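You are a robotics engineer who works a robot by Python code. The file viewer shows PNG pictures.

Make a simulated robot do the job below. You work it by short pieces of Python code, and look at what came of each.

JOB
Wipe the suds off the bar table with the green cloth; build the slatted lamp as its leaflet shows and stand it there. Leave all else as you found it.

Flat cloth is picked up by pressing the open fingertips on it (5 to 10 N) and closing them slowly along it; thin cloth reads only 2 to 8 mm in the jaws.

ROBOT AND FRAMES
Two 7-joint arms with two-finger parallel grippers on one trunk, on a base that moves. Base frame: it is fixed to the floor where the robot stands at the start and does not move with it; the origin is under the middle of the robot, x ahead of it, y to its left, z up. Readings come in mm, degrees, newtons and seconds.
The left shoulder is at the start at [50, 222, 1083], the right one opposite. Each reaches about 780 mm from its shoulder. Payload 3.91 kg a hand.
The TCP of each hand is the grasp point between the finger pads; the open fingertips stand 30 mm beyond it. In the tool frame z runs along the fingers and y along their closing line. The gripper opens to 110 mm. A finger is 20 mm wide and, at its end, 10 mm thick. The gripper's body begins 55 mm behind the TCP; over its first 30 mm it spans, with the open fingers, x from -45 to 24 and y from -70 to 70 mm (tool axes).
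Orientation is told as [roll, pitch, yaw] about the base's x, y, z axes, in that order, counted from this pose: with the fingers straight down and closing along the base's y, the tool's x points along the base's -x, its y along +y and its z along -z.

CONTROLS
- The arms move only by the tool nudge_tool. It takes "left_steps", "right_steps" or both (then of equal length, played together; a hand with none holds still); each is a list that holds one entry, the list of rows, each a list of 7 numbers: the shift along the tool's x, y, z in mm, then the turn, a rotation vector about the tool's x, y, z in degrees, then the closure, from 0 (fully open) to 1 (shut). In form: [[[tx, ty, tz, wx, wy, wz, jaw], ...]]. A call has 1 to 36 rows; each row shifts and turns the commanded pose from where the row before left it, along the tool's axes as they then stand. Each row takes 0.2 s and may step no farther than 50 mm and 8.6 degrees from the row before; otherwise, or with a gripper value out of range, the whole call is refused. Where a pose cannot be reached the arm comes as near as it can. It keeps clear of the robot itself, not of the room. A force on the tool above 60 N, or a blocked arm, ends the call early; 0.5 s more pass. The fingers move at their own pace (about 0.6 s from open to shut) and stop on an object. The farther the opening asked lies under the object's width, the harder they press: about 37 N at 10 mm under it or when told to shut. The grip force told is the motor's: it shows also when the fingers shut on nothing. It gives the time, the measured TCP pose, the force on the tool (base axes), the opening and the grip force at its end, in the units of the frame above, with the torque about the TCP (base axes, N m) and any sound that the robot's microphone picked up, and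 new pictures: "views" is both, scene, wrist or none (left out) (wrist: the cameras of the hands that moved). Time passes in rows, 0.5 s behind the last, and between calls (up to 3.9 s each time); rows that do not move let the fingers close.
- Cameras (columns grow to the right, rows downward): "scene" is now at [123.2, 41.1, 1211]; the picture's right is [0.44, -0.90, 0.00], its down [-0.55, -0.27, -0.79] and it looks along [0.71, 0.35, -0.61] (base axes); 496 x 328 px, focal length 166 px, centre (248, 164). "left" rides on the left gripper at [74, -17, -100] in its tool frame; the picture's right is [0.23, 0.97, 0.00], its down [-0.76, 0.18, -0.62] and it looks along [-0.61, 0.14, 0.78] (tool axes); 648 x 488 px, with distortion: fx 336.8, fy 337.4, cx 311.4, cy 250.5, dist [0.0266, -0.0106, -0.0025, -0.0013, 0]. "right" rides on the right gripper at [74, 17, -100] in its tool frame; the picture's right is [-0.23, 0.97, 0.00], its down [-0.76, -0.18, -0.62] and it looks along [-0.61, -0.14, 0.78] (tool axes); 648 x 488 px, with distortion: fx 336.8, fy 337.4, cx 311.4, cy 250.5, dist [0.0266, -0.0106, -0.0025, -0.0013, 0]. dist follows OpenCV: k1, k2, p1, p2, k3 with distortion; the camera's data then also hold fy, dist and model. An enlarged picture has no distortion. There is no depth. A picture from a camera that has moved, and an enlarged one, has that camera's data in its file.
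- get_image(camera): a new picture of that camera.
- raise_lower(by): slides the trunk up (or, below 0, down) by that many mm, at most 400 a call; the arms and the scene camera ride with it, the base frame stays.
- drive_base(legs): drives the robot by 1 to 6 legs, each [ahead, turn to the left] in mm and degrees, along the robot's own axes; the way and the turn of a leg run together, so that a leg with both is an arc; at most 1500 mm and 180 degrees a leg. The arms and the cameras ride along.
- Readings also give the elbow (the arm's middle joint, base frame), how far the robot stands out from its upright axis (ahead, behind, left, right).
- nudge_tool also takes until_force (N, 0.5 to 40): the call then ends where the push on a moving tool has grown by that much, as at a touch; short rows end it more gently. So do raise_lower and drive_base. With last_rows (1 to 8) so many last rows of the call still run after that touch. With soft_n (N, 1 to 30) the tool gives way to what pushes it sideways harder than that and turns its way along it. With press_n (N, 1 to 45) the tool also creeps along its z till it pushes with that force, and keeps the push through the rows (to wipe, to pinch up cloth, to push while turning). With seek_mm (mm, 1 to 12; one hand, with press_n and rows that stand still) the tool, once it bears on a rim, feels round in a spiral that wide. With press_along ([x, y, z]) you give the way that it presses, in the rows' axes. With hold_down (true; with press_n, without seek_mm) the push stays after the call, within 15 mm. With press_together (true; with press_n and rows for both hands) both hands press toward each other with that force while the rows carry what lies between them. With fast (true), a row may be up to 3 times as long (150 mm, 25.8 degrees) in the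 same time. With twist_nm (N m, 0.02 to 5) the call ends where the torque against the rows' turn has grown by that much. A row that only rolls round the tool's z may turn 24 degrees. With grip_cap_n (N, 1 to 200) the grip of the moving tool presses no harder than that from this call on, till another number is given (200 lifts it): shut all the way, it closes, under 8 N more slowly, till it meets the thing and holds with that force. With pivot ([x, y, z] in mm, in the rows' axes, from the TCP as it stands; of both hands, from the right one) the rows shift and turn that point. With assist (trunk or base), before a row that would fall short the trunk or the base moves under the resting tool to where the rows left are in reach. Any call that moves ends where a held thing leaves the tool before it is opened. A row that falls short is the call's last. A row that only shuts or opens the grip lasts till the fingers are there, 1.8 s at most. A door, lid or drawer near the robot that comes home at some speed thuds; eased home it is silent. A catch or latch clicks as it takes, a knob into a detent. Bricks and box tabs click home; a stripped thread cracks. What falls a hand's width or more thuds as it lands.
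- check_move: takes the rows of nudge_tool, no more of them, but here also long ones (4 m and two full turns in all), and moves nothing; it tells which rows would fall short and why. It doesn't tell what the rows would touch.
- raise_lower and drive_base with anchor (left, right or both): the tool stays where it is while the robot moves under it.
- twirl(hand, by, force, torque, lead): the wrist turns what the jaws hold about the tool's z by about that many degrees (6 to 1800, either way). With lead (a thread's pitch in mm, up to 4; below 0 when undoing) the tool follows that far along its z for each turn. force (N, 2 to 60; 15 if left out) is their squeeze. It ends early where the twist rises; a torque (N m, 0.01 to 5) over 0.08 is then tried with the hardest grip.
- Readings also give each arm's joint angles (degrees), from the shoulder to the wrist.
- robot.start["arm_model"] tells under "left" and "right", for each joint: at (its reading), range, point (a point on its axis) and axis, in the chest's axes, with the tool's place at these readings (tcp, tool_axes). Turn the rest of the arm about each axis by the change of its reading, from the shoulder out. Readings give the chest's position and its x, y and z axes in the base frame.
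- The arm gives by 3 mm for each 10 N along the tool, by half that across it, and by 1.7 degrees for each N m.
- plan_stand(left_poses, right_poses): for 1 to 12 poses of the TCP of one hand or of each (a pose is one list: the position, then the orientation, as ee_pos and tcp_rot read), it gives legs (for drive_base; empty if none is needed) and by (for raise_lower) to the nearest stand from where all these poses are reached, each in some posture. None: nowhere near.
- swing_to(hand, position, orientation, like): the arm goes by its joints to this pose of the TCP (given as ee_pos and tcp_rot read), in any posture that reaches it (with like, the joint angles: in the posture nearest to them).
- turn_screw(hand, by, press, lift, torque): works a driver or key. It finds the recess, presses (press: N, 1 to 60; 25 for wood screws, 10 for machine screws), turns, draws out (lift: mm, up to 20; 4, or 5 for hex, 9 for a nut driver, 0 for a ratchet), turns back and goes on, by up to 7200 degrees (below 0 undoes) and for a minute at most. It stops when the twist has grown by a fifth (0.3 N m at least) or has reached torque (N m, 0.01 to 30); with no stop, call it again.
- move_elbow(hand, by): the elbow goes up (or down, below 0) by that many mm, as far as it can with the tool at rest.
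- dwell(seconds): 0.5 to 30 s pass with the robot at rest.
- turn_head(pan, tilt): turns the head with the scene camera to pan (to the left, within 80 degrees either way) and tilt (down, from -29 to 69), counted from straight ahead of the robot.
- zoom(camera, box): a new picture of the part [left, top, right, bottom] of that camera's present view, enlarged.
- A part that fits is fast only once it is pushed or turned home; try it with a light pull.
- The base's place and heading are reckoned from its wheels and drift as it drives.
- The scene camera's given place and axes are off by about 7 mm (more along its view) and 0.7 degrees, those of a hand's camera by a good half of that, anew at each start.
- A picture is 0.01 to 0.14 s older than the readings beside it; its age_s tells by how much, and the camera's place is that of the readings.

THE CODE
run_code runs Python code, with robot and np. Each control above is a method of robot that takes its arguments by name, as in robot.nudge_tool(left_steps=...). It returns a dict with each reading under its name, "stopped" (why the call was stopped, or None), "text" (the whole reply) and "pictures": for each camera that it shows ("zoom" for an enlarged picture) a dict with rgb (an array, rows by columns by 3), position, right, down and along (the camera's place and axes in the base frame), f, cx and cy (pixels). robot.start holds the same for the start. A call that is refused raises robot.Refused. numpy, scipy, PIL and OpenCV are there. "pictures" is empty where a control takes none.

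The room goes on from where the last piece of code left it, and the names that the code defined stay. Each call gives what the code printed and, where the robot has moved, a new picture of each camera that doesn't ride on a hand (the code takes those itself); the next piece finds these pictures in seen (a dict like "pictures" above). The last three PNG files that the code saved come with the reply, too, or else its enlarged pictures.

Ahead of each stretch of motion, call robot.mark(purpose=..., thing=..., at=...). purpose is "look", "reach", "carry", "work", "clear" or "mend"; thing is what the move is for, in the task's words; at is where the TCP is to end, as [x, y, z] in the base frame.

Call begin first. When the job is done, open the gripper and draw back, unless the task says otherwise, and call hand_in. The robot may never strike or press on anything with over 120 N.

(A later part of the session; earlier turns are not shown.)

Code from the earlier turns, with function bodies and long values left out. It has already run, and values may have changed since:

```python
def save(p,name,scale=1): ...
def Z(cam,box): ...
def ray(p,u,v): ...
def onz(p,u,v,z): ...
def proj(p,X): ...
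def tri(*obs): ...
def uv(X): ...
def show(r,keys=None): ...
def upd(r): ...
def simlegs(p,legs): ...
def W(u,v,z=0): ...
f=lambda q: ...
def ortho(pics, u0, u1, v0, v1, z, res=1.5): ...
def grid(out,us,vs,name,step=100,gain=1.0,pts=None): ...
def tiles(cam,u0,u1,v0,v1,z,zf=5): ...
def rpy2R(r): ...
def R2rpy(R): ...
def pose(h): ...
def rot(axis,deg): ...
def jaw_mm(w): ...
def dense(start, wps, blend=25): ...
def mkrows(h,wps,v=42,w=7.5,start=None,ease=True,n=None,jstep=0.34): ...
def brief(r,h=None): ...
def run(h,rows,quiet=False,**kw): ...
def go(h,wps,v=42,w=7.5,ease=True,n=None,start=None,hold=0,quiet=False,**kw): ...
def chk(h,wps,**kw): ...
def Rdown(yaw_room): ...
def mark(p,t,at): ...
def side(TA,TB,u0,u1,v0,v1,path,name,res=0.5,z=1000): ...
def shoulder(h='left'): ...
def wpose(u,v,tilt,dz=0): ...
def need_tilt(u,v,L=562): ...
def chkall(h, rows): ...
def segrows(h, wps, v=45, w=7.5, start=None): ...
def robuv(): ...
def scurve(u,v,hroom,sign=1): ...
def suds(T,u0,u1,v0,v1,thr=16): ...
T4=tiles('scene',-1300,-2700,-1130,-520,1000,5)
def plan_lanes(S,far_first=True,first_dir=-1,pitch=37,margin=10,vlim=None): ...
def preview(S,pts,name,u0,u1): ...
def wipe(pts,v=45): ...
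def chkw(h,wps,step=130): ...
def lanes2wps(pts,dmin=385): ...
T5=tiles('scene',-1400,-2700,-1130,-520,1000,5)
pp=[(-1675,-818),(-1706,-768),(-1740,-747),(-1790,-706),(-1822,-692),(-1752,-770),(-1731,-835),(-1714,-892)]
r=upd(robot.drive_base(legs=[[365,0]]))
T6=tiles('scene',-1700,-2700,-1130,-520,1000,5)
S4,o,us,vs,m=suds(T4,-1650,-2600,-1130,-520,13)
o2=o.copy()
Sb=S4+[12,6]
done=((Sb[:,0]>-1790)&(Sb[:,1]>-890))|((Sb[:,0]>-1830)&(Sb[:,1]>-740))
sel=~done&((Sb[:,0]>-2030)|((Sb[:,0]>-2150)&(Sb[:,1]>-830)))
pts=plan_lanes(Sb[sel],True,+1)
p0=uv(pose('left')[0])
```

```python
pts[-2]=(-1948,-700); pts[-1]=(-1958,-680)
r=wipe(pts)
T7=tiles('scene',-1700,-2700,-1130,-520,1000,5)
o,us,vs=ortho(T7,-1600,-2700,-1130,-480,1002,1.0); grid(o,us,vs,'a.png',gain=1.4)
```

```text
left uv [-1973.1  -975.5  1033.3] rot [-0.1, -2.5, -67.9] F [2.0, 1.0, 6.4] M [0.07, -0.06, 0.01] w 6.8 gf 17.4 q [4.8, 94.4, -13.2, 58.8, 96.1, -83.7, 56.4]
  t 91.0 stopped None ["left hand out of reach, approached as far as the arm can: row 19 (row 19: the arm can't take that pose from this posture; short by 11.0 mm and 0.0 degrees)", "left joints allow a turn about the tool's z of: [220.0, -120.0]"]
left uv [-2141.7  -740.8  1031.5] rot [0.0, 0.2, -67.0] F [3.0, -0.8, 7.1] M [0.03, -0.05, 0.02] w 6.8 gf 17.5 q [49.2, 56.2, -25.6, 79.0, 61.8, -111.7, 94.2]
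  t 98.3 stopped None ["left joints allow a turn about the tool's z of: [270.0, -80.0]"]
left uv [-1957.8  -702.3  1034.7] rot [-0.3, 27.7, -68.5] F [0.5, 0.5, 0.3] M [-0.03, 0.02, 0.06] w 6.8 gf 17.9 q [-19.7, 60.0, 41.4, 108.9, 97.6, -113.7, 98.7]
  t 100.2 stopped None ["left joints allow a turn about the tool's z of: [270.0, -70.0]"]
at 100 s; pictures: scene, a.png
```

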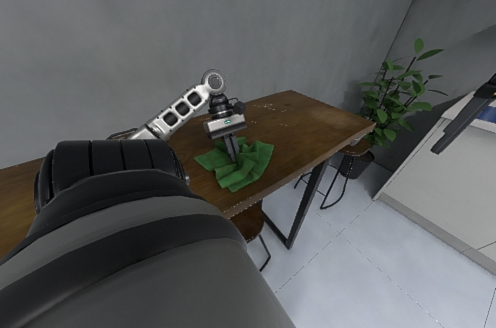

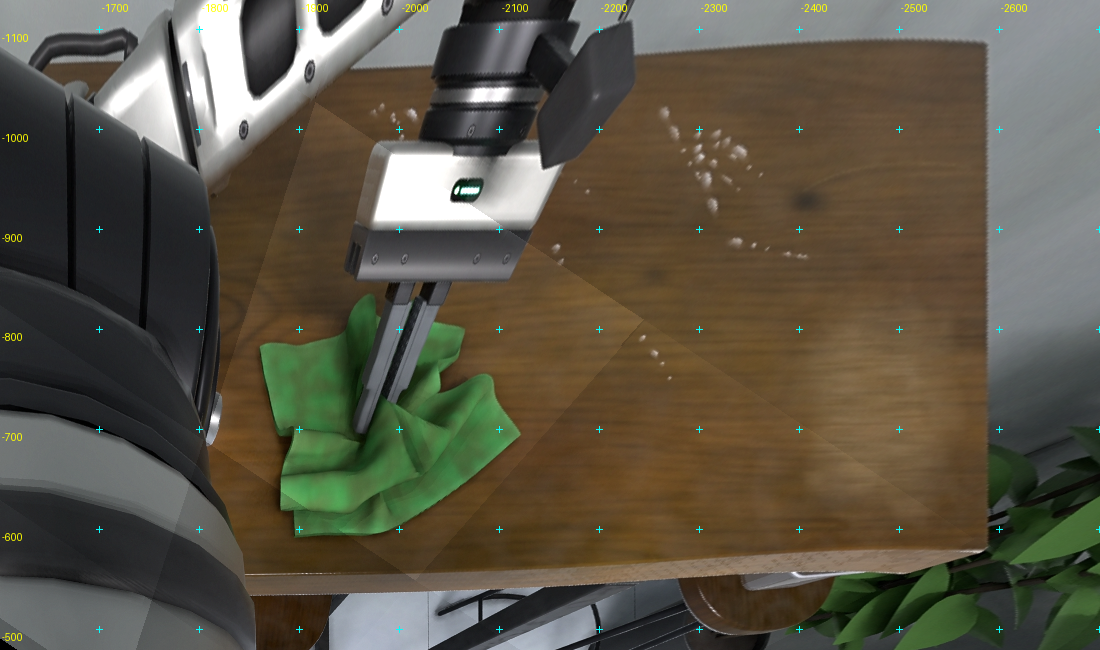

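```python
def wipe(pts,v=42,press=11,pre=0):
    wps=lanes2wps(pts); mark('work','wipe the suds off the bar table',wps[-1][0])
    i=0
    while i<len(wps):
        j=i+1
        while j<len(wps) and len(segrows('left',wps[i:j+1],v=v,w=5))+pre<=36: j+=1
        r=run('left',[[0,0,0,0,0,0,1]]*pre+segrows('left',wps[i:j],v=v,w=5),press_n=press); pre=0
        if r['stopped'] or 'out of reach' in r['text']:
            print('ENDED EARLY in',i,j); return r
        i=j
    return r
pp=[(-1953,-735),(-1835,-900),(-1728,-899),(-1672,-932),(-1835,-937)]
chkw('left',lanes2wps(pp),45)
r=wipe(pp,pre=2); print(uv(np.array(r['left_elbow'])))
T7=tiles('scene',-1700,-2700,-1130,-520,1000,5)
o,us,vs=ortho(T7,-1600,-2700,-1130,-480,1002,1.0); grid(o,us,vs,'a.png',gain=1.4)
```

```text
15 every row is in reach
left uv [-1833.7  -932.1  1031.9] rot [0.2, -0.2, -67.7] F [2.3, -0.5, 10.4] M [-0.02, -0.03, 0.03] w 6.8 gf 18.0 q [-45.6, 58.4, 74.8, 87.7, 65.3, -112.1, 52.8]
  t 104.3 stopped None ["left joints allow a turn about the tool's z of: [220.0, -120.0]"]
[-1629.34  -754.27  1122.4 ]
at 105 s; pictures: scene, a.png
```

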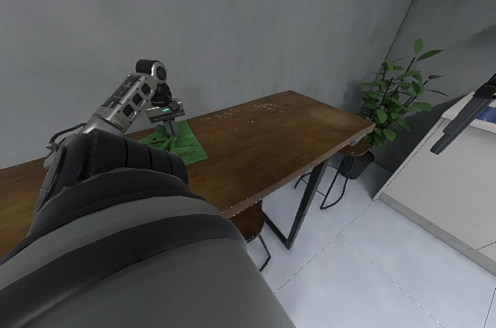

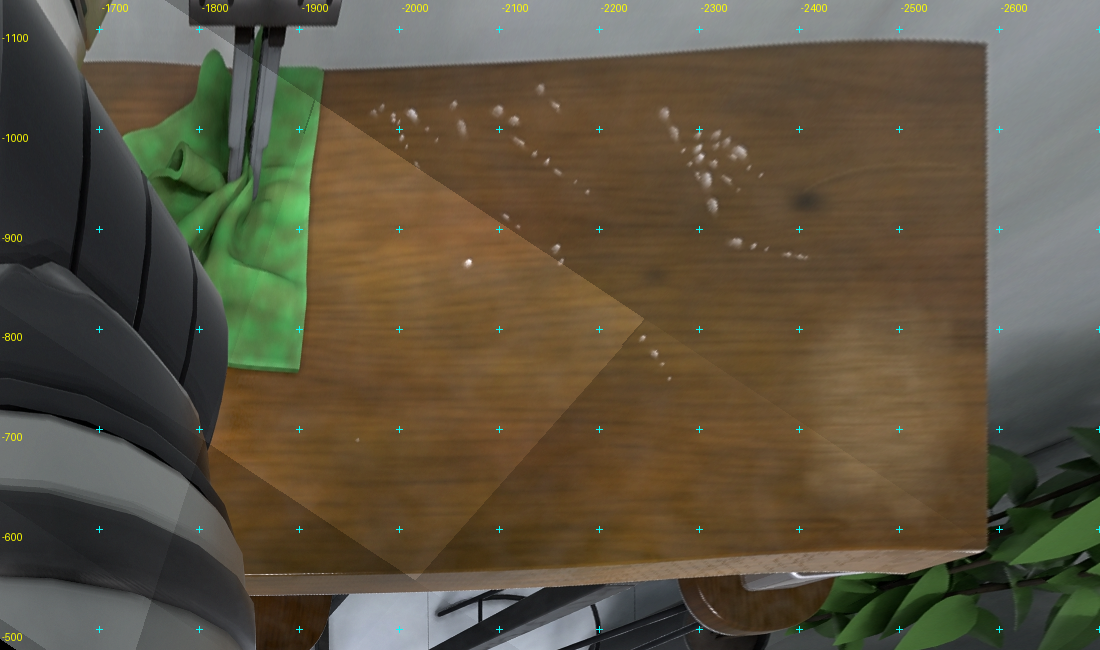

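```python
S7,o,us,vs,m=suds(T7,-1935,-2560,-1130,-520,13)
mark('work','wipe the suds off the bar table',W(-2160,-940,1032))
r=upd(robot.move_elbow(hand='left',by=170)); brief(r,'left'); print(uv(np.array(r['left_elbow'])))
r=upd(robot.drive_base(legs=[[330,0]])); brief(r,'left'); print(robuv())
Sc=S7+[6,4]; Sc=Sc[Sc[:,1]<-720]
p0=uv(pose('left')[0])
ptsA=plan_lanes(Sc[Sc[:,0]>-2210],True,+1)
ptsB=plan_lanes(Sc[Sc[:,0]<=-2210],True,-1)
preview(Sc,[tuple(p0[:2])]+ptsA+ptsB,'a.png',-1850,-2600)
print([(round(u),round(v),round(need_tilt(u,v,555))) for u,v in ptsA+ptsB])
T8=tiles('scene',-2000,-2700,-1130,-520,1000,5)
o,us,vs=ortho(T8,-1850,-2700,-1130,-480,1002,1.0); grid(o,us,vs,'b.png',gain=1.4)
```

```text
left uv [-1834.5  -932.1  1032.6] rot [0.2, -0.1, -67.9] F [2.9, 0.9, 10.6] M [0.04, -0.08, 0.02] w 6.8 gf 17.3 q [-61.7, 60.3, 79.8, 87.6, 75.2, -104.0, 55.8]
  t 105.6 stopped None ['left hand out of reach, approached as far as the arm can: row 1']
[-1612.23  -761.05  1155.6 ]
left uv [-2157.9  -941.9  1032. ] rot [-0.1, -0.2, -68.0] F [-1.1, -1.5, 10.3] M [0.0, 0.05, 0.02] w 6.8 gf 17.7 q [-61.6, 60.3, 79.7, 87.6, 75.3, -103.7, 55.8]
  t 108.0 stopped None []
[-2010.01  -279.53  -178.73]
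[(-2163, -1030, 0), (-1955, -1023, 0), (-1975, -993, 0), (-2128, -998, 0), (-2165, -968, 0), (-1989, -962, 0), (-2141, -936, 0), (-2193, -938, 0), (-2124, -904, 0), (-2086, -903, 0), (-2047, -871, 0), (-2167, -875, 0), (-2244, -1004, 0), (-2326, -1007, 5), (-2356, -973, 1), (-2259, -970, 0), (-2280, -935, 0), (-2368, -938, 0), (-2347, -902, 0), (-2294, -901, 0), (-2313, -866, 0), (-2412, -869, 0), (-2250, -794, 0), (-2222, -793, 0), (-2235, -759, 0), (-2276, -760, 0)]
at 108 s; pictures: scene, a.png, b.png
```

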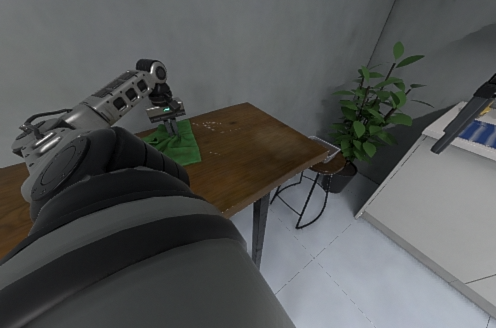

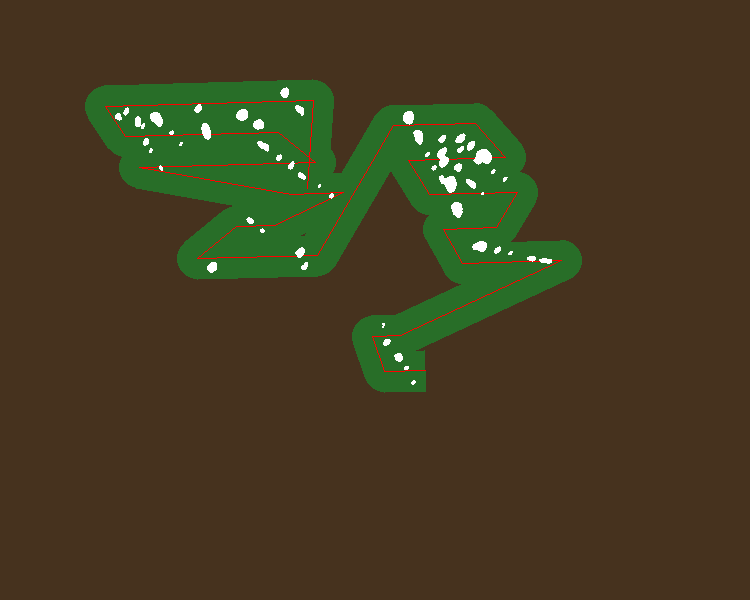

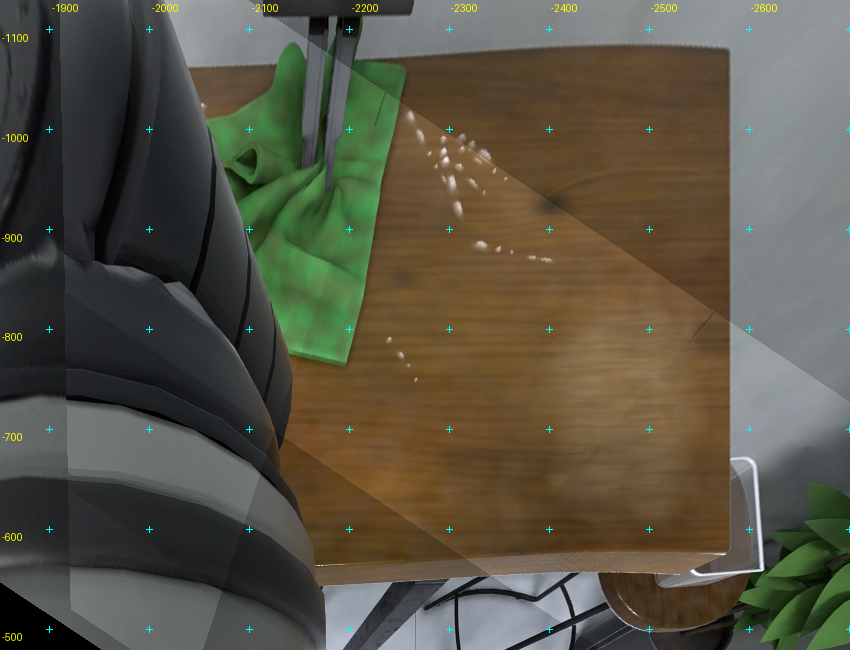

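```python
ptsB[-4:]=[(-2290,-775),(-2268,-742),(-2230,-795)]
ptsA[2]=(-1965,-993)
chkw('left',lanes2wps(ptsA),60)
chkw('left',lanes2wps(ptsB),45)
```

```text
25 every row is in reach
26 every row is in reach
at 108 s; pictures: scene
```

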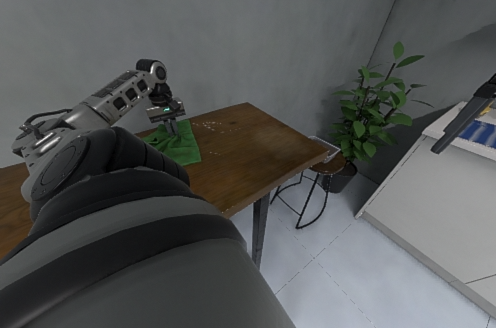

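```python
r=wipe(ptsA); print(uv(np.array(r['left_elbow'])))
if not r['stopped'] and 'out of reach' not in r['text']:
    chkw('left',lanes2wps(ptsB),45)
    r=wipe(ptsB); print(uv(np.array(r['left_elbow'])))
T8=tiles('scene',-2000,-2700,-1130,-520,1000,5)
o,us,vs=ortho(T8,-1850,-2700,-1130,-480,1002,1.0); grid(o,us,vs,'b.png',gain=1.4)
```

```text
left uv [-2166.4  -876.3  1032.9] rot [0.3, 0.0, -67.7] F [2.3, 1.6, 9.3] M [0.04, -0.02, 0.03] w 6.8 gf 17.5 q [-51.1, 54.0, 75.3, 104.7, 72.1, -112.6, 66.9]
  t 115.3 stopped None ["left joints allow a turn about the tool's z of: [240.0, -100.0]"]
[-1928.45  -752.35  1119.3 ]
27 every row is in reach
left uv [-2232.8  -798.9  1033.3] rot [-1.1, 13.5, -68.3] F [-3.7, 2.9, 16.0] M [0.06, 0.11, 0.03] w 6.8 gf 17.4 q [-34.4, 58.6, 59.3, 106.1, 84.2, -116.6, 82.7]
  t 122.2 stopped None ["left joints allow a turn about the tool's z of: [250.0, -90.0]"]
[-1979.48  -766.71  1100.3 ]
at 122 s; pictures: scene, b.png
```

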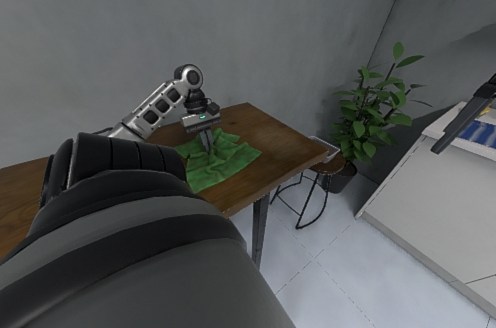

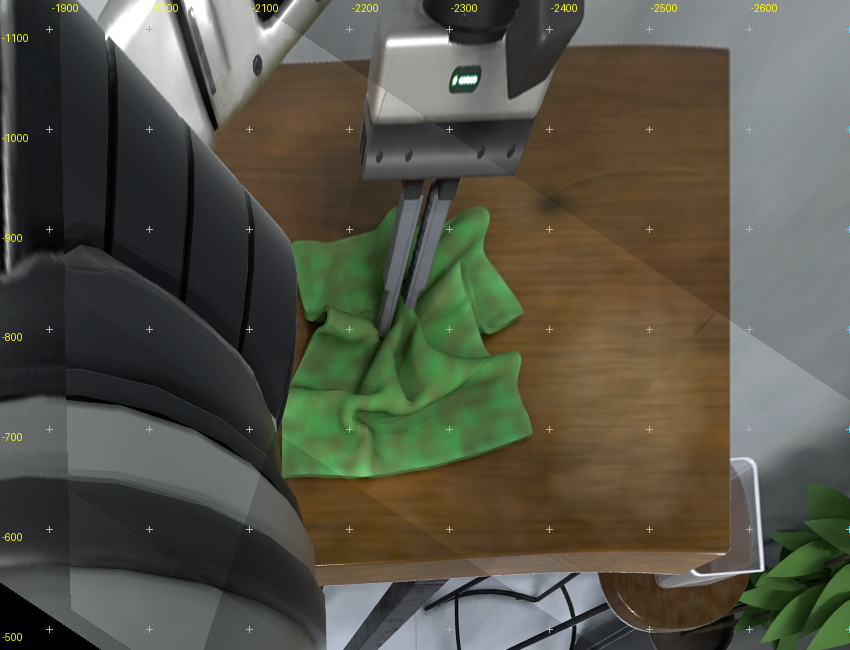

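```python
mark('work','wipe the suds off the bar table',W(-1690,-787,1032))
r=upd(robot.drive_base(legs=[[-545,0]])); brief(r,'left'); print(robuv())
T9=tiles('scene',-1500,-2700,-1130,-520,1000,6)
o,us,vs=ortho(T9,-1550,-2650,-1130,-480,1002,1.0); grid(o,us,vs,'a.png',gain=1.5)
```

```text
left uv [-1699.7  -788.4  1032.8] rot [-0.7, 13.2, -69.3] F [1.1, -0.7, 16.1] M [-0.05, -0.01, 0.04] w 6.8 gf 17.7 q [-36.0, 59.1, 59.9, 106.2, 84.5, -115.9, 82.7]
  t 125.5 stopped None []
[-1472.16  -273.82  -179.33]
at 125 s; pictures: scene, a.png
```

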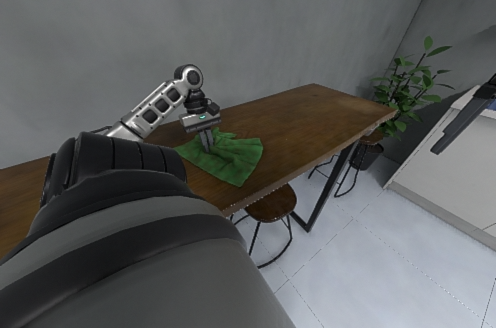

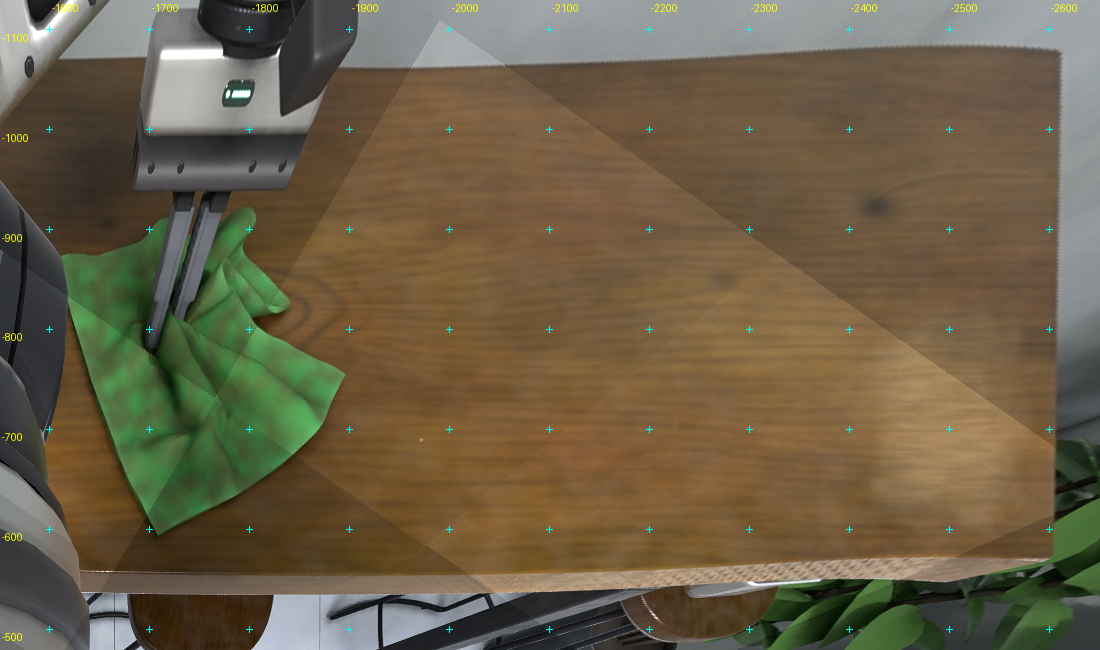

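```python
def clusters(S):
    from scipy.cluster.hierarchy import fclusterdata
    if len(S)<2: return S
    l=fclusterdata(S[:4000],4,'distance',method='single'); return [(tuple(S[:4000][l==k].mean(0).round().astype(int).tolist()),int((l==k).sum())) for k in set(l)]
S9,o,us,vs,m=suds(T9,-1900,-2580,-1130,-520,8); print(clusters(S9))
wps=[wpose(-1900,-690,0),wpose(-1992,-686,0),wpose(-1925,-686,0)]
chkw('left',wps,45)
mark('work','wipe the suds off the bar table',wps[-1][0])
r=run('left',segrows('left',wps,v=36,w=5),press_n=11); print(uv(np.array(r['left_elbow'])))
r=upd(robot.move_elbow(hand='left',by=200)); brief(r,'left'); print(uv(np.array(r['left_elbow'])))
```

```text
[((-2453, -786), 2), ((-2573, -703), 2), ((-2503, -752), 16), ((-2529, -734), 12), ((-2054, -1064), 2), ((-1971, -690), 18)]
10 every row is in reach
left uv [-1929.6  -687.4  1032.4] rot [-0.8, 0.2, -67.5] F [-2.6, -3.3, 10.2] M [-0.04, 0.04, -0.01] w 6.8 gf 17.5 q [-50.1, 123.6, 30.6, 87.0, 113.8, -67.5, 104.7]
  t 128.4 stopped None ["left joints allow a turn about the tool's z of: [280.0, -70.0]"]
[-1660.98  -736.26  1319.5 ]
left uv [-1929.   -687.4  1032.4] rot [-0.6, 0.1, -67.6] F [-1.5, -0.6, 11.1] M [0.0, 0.02, 0.01] w 6.8 gf 17.6 q [-41.8, 142.7, 2.5, 86.9, 142.7, -51.6, 90.0]
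  t 129.6 stopped None ['left hand out of reach, approached as far as the arm can: row 1']
[-1691.23  -674.42  1386.5 ]
at 130 s; pictures: scene
```

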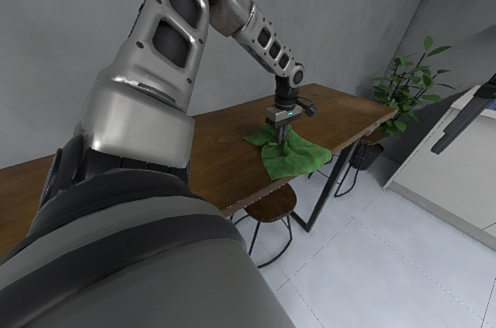

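```python
T10=tiles('scene',-1500,-2100,-1130,-520,1000,6)
o,us,vs=ortho(T10,-1450,-2250,-1130,-480,1002,1.0); grid(o,us,vs,'a.png',gain=1.5)
S10,o,us,vs,m=suds(T10,-1600,-2100,-1130,-520,9); print(clusters(S10))
```

```text
[((-1620, -742), 339), ((-1626, -577), 16), ((-1606, -612), 60), ((-1747, -1027), 37), ((-1961, -1062), 2), ((-2047, -1064), 4), ((-2083, -938), 85), ((-2099, -776), 2), ((-2035, -821), 44), ((-1994, -820), 17)]
at 130 s; pictures: a.png
```

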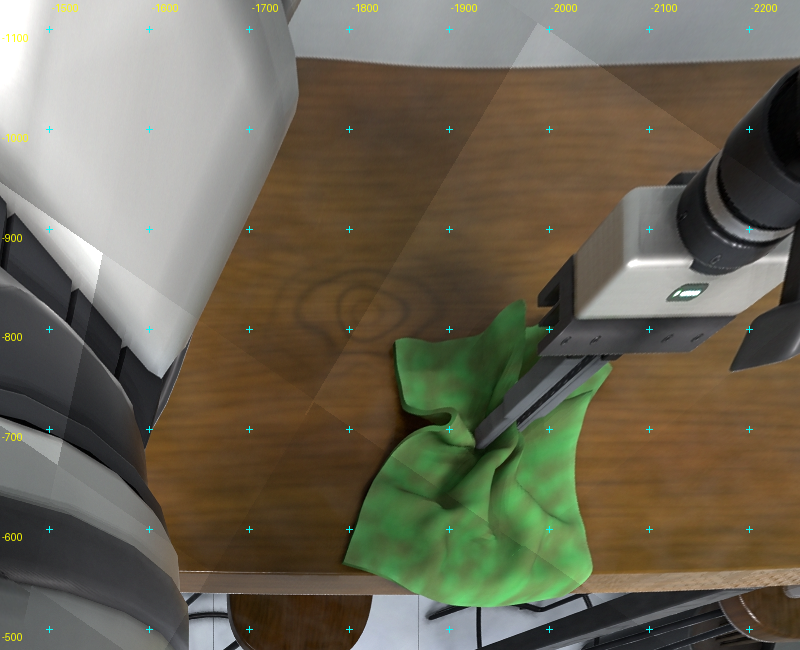

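```python
mark('work','wipe the suds off the bar table',W(-1290,-678,1032))
r=upd(robot.drive_base(legs=[[-640,1.0]])); brief(r,'left'); print(robuv())
T11=tiles('scene',-950,-2100,-1130,-520,1000,6)
o,us,vs=ortho(T11,-950,-2050,-1130,-480,1002,1.0); grid(o,us,vs,'a.png',gain=1.5)
```

```text
left uv [-1272.7  -679.2  1032.4] rot [-0.8, 0.1, -66.1] F [-2.0, -0.2, 8.9] M [-0.04, 0.12, 0.0] w 6.8 gf 18.2 q [-41.9, 142.7, 2.5, 86.9, 142.7, -51.4, 89.9]
  t 133.1 stopped None []
[-824.03 -252.04 -177.83]
at 133 s; pictures: scene, a.png
```

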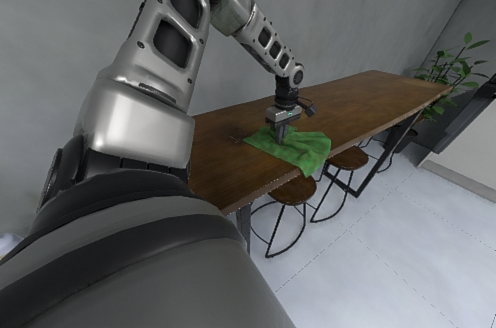

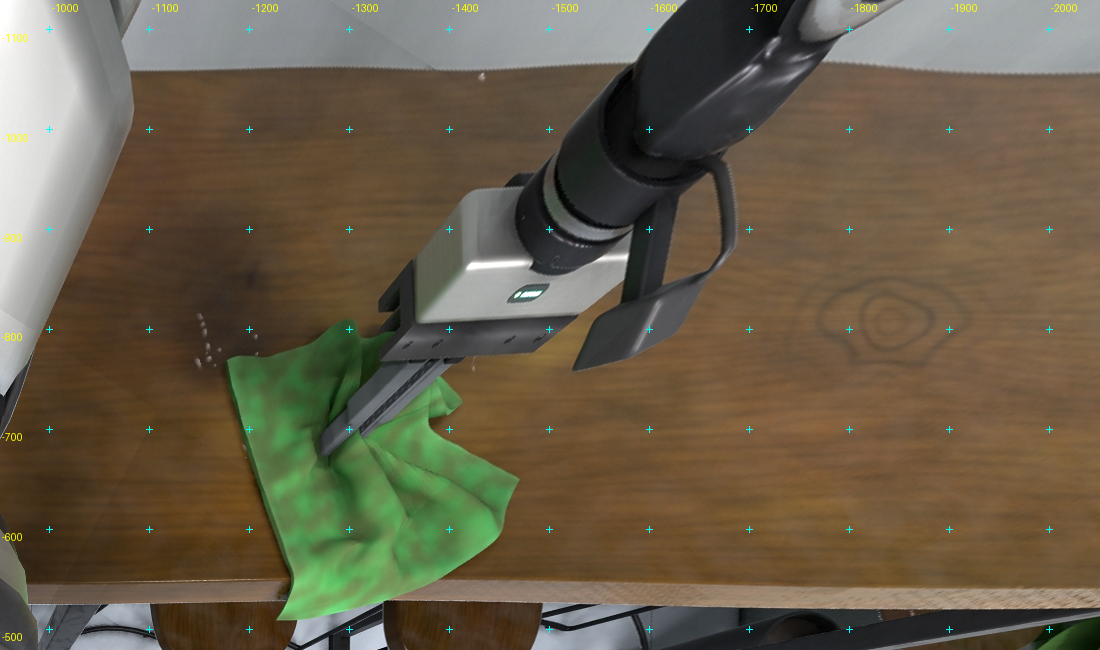

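```python
pp=[(-1325,-690),(-1325,-725),(-1300,-720),(-1240,-685),(-1182,-660),(-1185,-690),(-1200,-790),(-1140,-755),(-1140,-785),(-1146,-820)]
wps=[wpose(u,v,0) for u,v in pp]
chkw('left',wps,45)
mark('work','wipe the suds off the bar table',wps[-1][0])
r=run('left',segrows('left',wps,v=32,w=5),press_n=11)
T12=tiles('scene',-950,-2100,-1130,-520,1000,6)
o,us,vs=ortho(T12,-950,-2050,-1130,-480,1002,1.0); grid(o,us,vs,'a.png',gain=1.5)
```

```text
16 every row is in reach
left uv [-1148.8  -818.5  1032.7] rot [-0.3, 0.2, -67.6] F [-0.9, 3.5, 9.8] M [0.08, 0.04, 0.01] w 6.8 gf 17.7 q [-12.4, 120.7, -22.7, 89.5, 126.4, -58.7, 74.3]
  t 137.7 stopped None ["left joints allow a turn about the tool's z of: [250.0, -120.0]"]
at 138 s; pictures: scene, a.png
```

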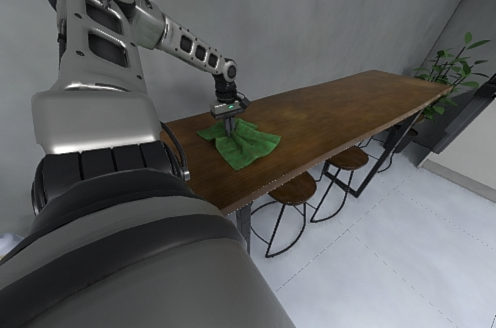

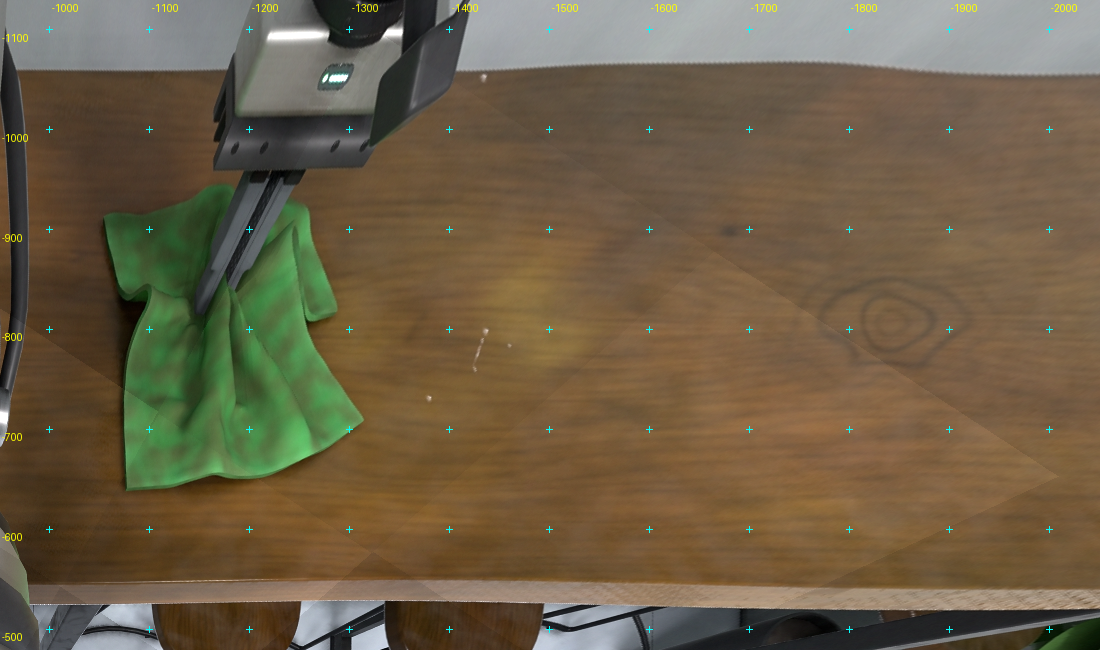

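```python
mark('work','wipe the suds off the bar table',W(-1490,-815,1032))
r=upd(robot.drive_base(legs=[[320,-2.0]])); brief(r,'left'); print(robuv())
T13=tiles('scene',-1300,-2000,-1130,-520,1000,5)
o,us,vs=ortho(T13,-1250,-2050,-1130,-480,1002,1.0); grid(o,us,vs,'a.png',gain=1.5)
wps=[wpose(-1452,-782,0),wpose(-1410,-750,0),wpose(-1358,-720,0),wpose(-1432,-800,0),wpose(-1445,-960,6),wpose(-1450,-1044,13),wpose(-1395,-1044,12),wpose(-1330,-900,0)]
chkw('left',wps,45)
```

```text
left uv [-1489.3  -811.8  1031.9] rot [-0.5, -0.2, -69.7] F [-2.1, -0.2, 10.7] M [0.0, 0.04, 0.02] w 6.8 gf 17.4 q [-12.6, 120.8, -22.6, 89.4, 126.2, -58.4, 74.4]
  t 140.0 stopped None []
[-1145.8   -257.17   179.97]
21 every row is in reach
at 140 s; pictures: scene, a.png
```

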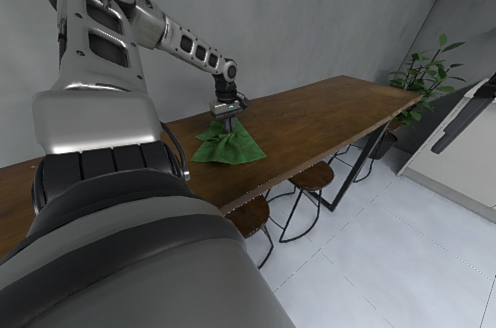

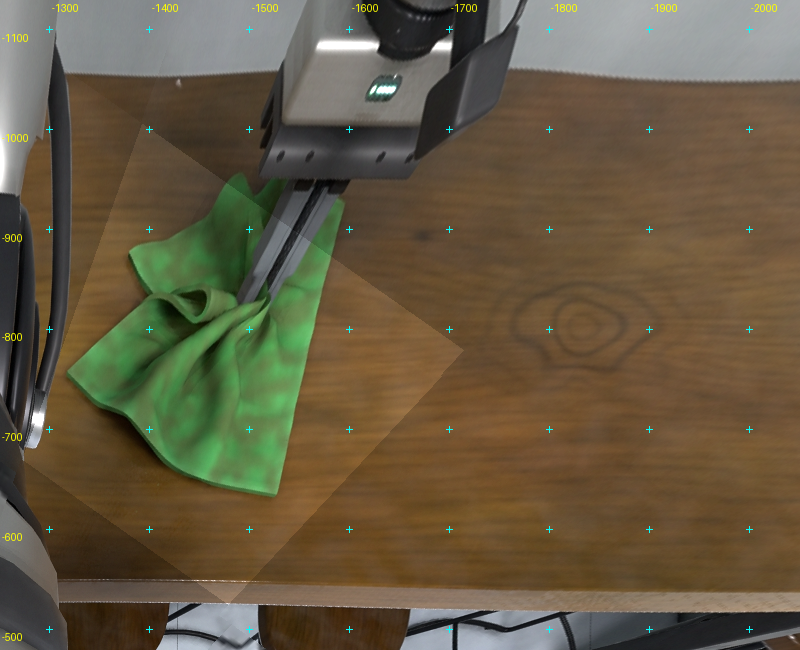

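```python
wps=[wpose(-1452,-780,0),wpose(-1410,-748,0),wpose(-1356,-718,0),wpose(-1432,-798,0),wpose(-1445,-960,8),wpose(-1455,-1039,12),wpose(-1390,-1039,12),wpose(-1240,-900,0)]
mark('work','wipe the suds off the bar table',wps[-1][0])
r=run('left',segrows('left',wps,v=25,w=4),press_n=12)
T14=tiles('scene',-1250,-2100,-1130,-520,1000,6)
o,us,vs=ortho(T14,-1150,-2150,-1130,-480,1002,1.0); grid(o,us,vs,'a.png',gain=1.5)
```

```text
left uv [-1241.6  -904.   1032. ] rot [-0.4, -0.9, -67.5] F [-1.4, -3.3, 13.3] M [-0.14, 0.04, 0.0] w 6.8 gf 17.6 q [31.6, 133.1, -83.3, 94.6, 131.7, -52.1, 40.0]
  t 147.7 stopped None ["left joints allow a turn about the tool's z of: [220.0, -150.0]"]
at 148 s; pictures: scene, a.png
```

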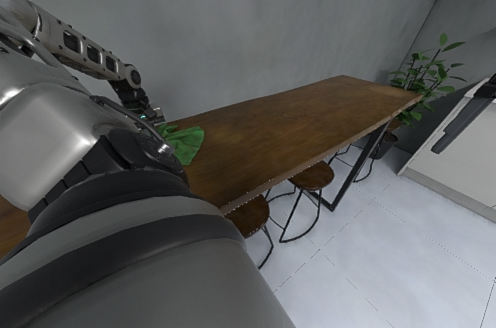

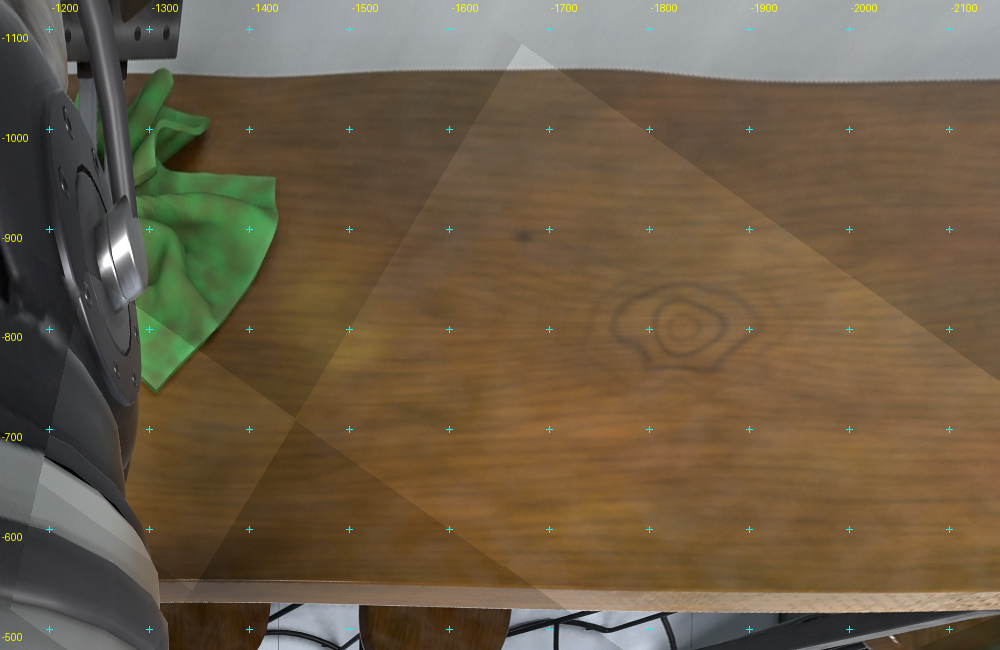

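```python
mark('carry','green cloth back to its corner',W(-965,-690,1032))
r=upd(robot.drive_base(legs=[[-350,0]])); brief(r,'left'); print(robuv())
T15=tiles('scene',-900,-1600,-1130,-520,1000,6)
o,us,vs=ortho(T15,-750,-1650,-1130,-480,1002,1.0); grid(o,us,vs,'a.png',gain=1.5)
save(robot.get_image(camera='left')['pictures']['left'],'b.png',1.5)
```

```text
left uv [-898.4 -899.7 1031. ] rot [0.0, -0.5, -67.8] F [0.3, 1.6, 12.9] M [-0.02, 0.02, 0.01] w 6.8 gf 18.3 q [31.6, 133.1, -83.4, 94.7, 131.8, -52.5, 39.9]
  t 150.3 stopped None []
[-801.62 -254.29  179.67]
at 150 s; pictures: scene, a.png, b.png
```

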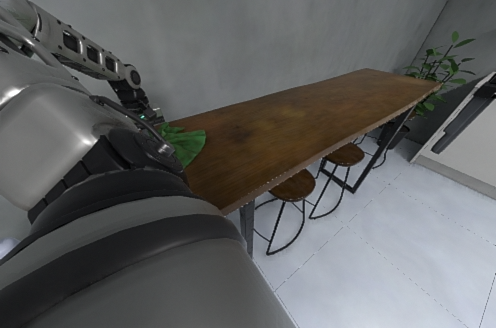

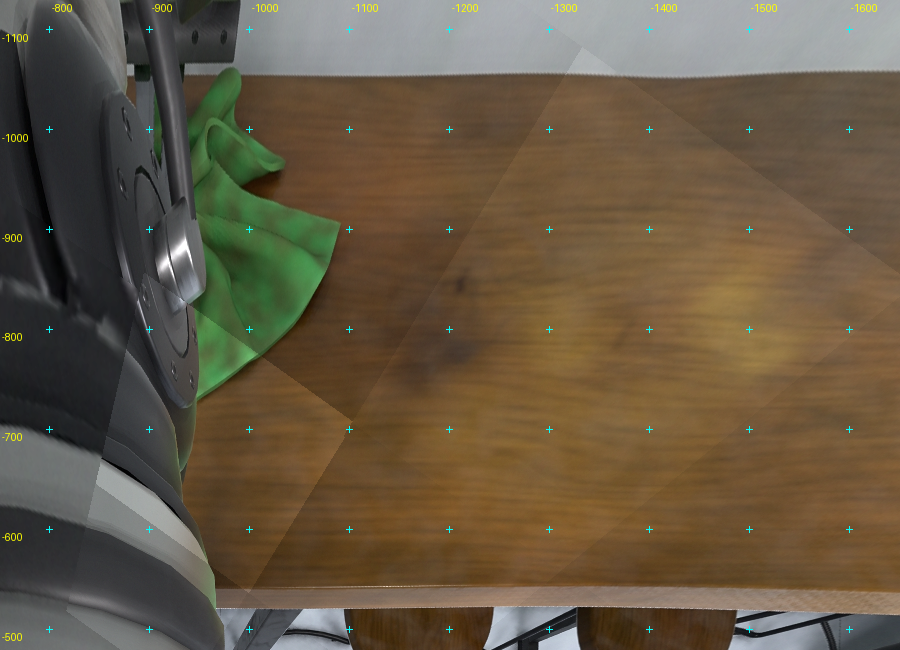

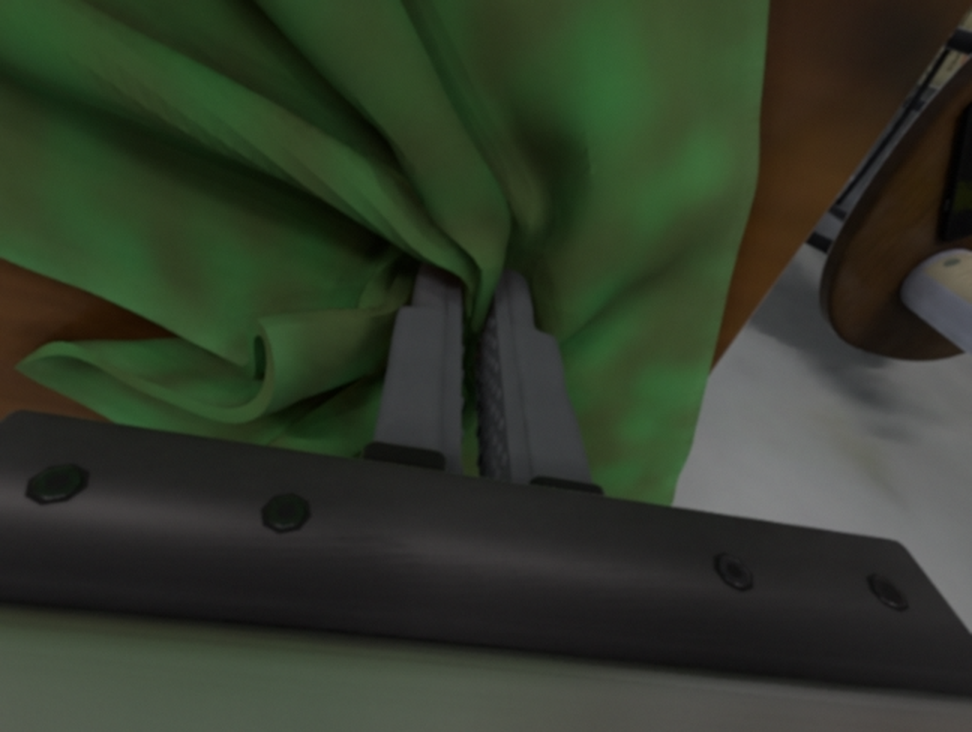

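```python
mark('carry','green cloth back to its corner',W(-985,-675,1032))
r=upd(robot.drive_base(legs=[[-250,0]],anchor='left')); brief(r,'left'); print(robuv())
wps=[wpose(-950,-800,0),wpose(-985,-675,0)]
chkw('left',wps,45)
r=run('left',segrows('left',wps,v=32,w=5),press_n=7)
T16=tiles('scene',-750,-1300,-1130,-520,1000,6)
o,us,vs=ortho(T16,-700,-1400,-1130,-480,1002,0.8); grid(o,us,vs,'a.png',gain=1.5)
```

```text
left uv [-910.4 -898.2 1032.7] rot [0.0, -0.6, -68.1] F [1.4, -1.0, 3.8] M [-0.03, -0.05, 0.01] w 6.8 gf 17.8 q [-20.8, 106.3, -3.9, 65.1, 114.8, -74.3, 64.8]
  t 155.7 stopped None []
[-556.28 -255.08  179.17]
6 every row is in reach
left uv [-984.9 -677.  1032.5] rot [-0.1, -0.5, -67.8] F [1.8, -1.9, 7.4] M [-0.05, 0.01, 0.01] w 6.8 gf 17.2 q [-35.2, 124.2, 11.8, 95.7, 117.4, -62.0, 103.8]
  t 158.0 stopped None ["left joints allow a turn about the tool's z of: [280.0, -90.0]"]
at 158 s; pictures: scene, a.png
```

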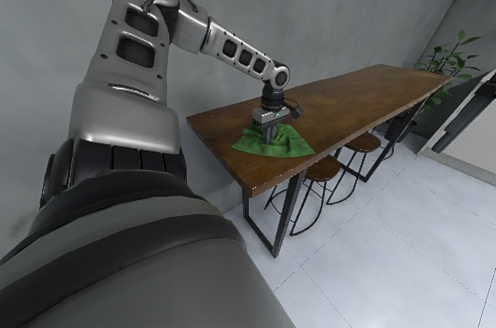

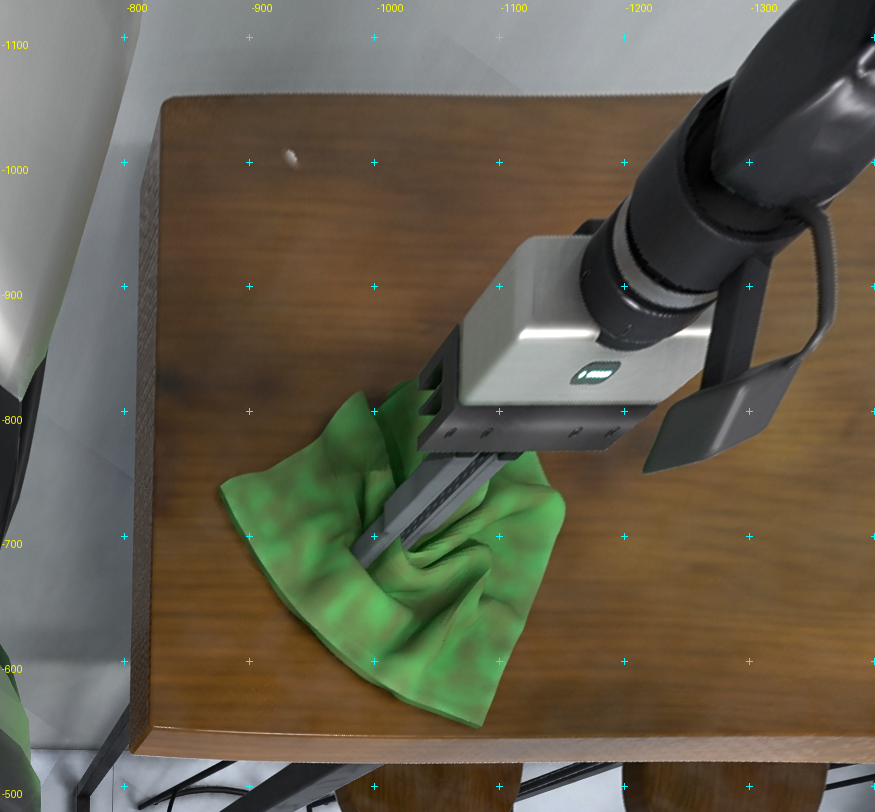

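```python
wps=[wpose(-905,-900,8),wpose(-890,-985,18),wpose(-898,-1008,20),wpose(-955,-1008,24),wpose(-945,-985,22),wpose(-915,-900,8),wpose(-975,-665,0)]
chkw('left',wps,45)
mark('work','wipe the suds off the bar table',wps[3][0])
r=run('left',segrows('left',wps,v=28,w=4),press_n=11)
T17=tiles('scene',-750,-1300,-1130,-520,1000,6)
o,us,vs=ortho(T17,-700,-1400,-1130,-480,1002,0.8); grid(o,us,vs,'a.png',gain=1.5)
```

```text
20 every row is in reach
left uv [-974.9 -668.9 1031.9] rot [-0.4, 0.2, -67.7] F [1.8, -2.5, 11.0] M [-0.1, -0.05, -0.01] w 6.8 gf 17.6 q [-35.2, 118.3, 17.1, 98.9, 111.1, -66.3, 108.2]
  t 164.6 stopped None ["left joints allow a turn about the tool's z of: [280.0, -80.0]"]
at 165 s; pictures: scene, a.png
```

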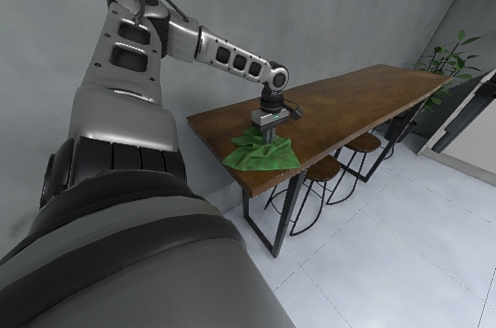

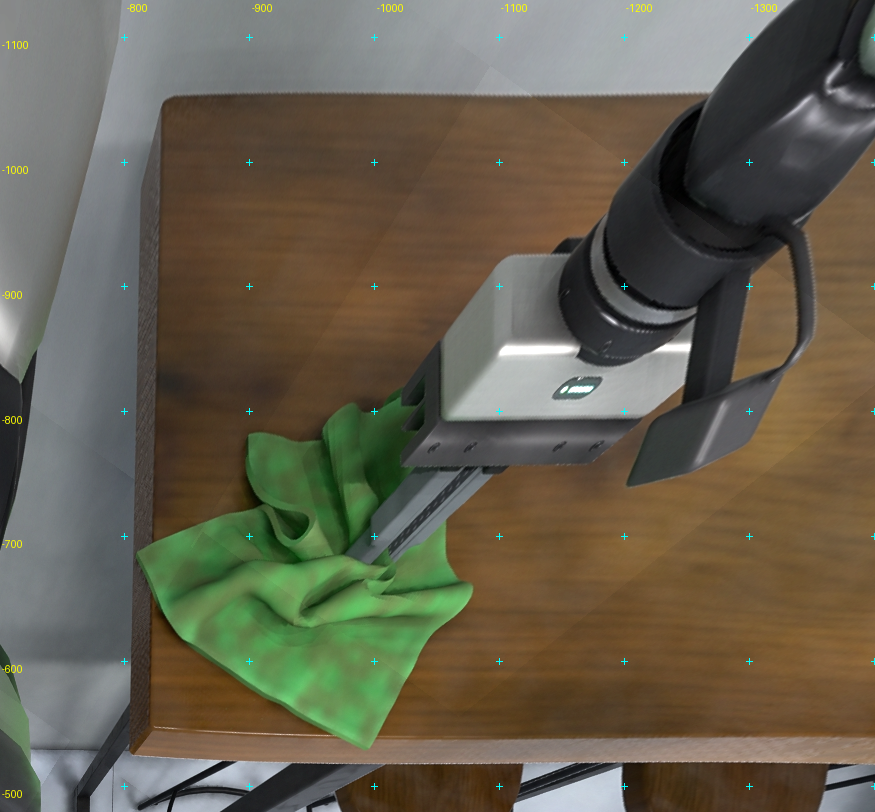

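```python
p,R=pose('left'); R2=rot([0,0,1],32)@R
mark('carry','green cloth back to its corner',W(-1000,-672,1032))
r=run('left',mkrows('left',[(W(-1000,-672,p[2]),R2,1)],w=6),press_n=5)
mark('clear','green cloth',W(-1000,-620,1200))
r=run('left',[[0,0,0,0,0,0,j] for j in (0.8,0.55,0.3,0.1,0.1)])
r=go('left',[(W(-1000,-672,1100),R2,0.1),(W(-960,-600,1200),Rdown(-140),0)],views='wrist')
save(r['pictures']['left'],'b.png',1.5)
T18=tiles('scene',-750,-2700,-1130,-520,1000,6)
o,us,vs=ortho(T18,-700,-1700,-1130,-480,1002,1); grid(o,us,vs,'a.png',gain=1.5)
```

```text
left uv [-999.8 -670.7 1032.5] rot [0.2, 0.5, -36.1] F [1.8, 0.5, 5.0] M [0.01, -0.04, -0.09] w 6.8 gf 17.1 q [-40.1, 124.4, 17.4, 92.3, 118.1, -63.6, 135.3]
  t 166.6 stopped None ["left joints allow a turn about the tool's z of: [310.0, -50.0]"]
left uv [-1000.1  -670.5  1032.7] rot [0.1, 0.3, -36.2] F [-0.6, 0.3, 3.6] M [-0.06, -0.02, -0.01] w 99.1 gf 0.1 q [-39.9, 124.5, 17.3, 92.4, 118.0, -63.5, 135.4]
  t 168.2 stopped None ["left joints allow a turn about the tool's z of: [310.0, -50.0]"]
left uv [-960.3 -600.1 1197.4] rot [-0.1, 0.1, -117.4] F [1.3, -0.9, 1.0] M [-0.04, -0.01, 0.0] w 108.3 gf 0.2 q [-22.1, 123.8, 32.6, 100.4, 121.7, -90.2, 67.7]
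  t 171.5 stopped None ["left joints allow a turn about the tool's z of: [240.0, -120.0]"]
at 171 s; pictures: scene, b.png, a.png
```

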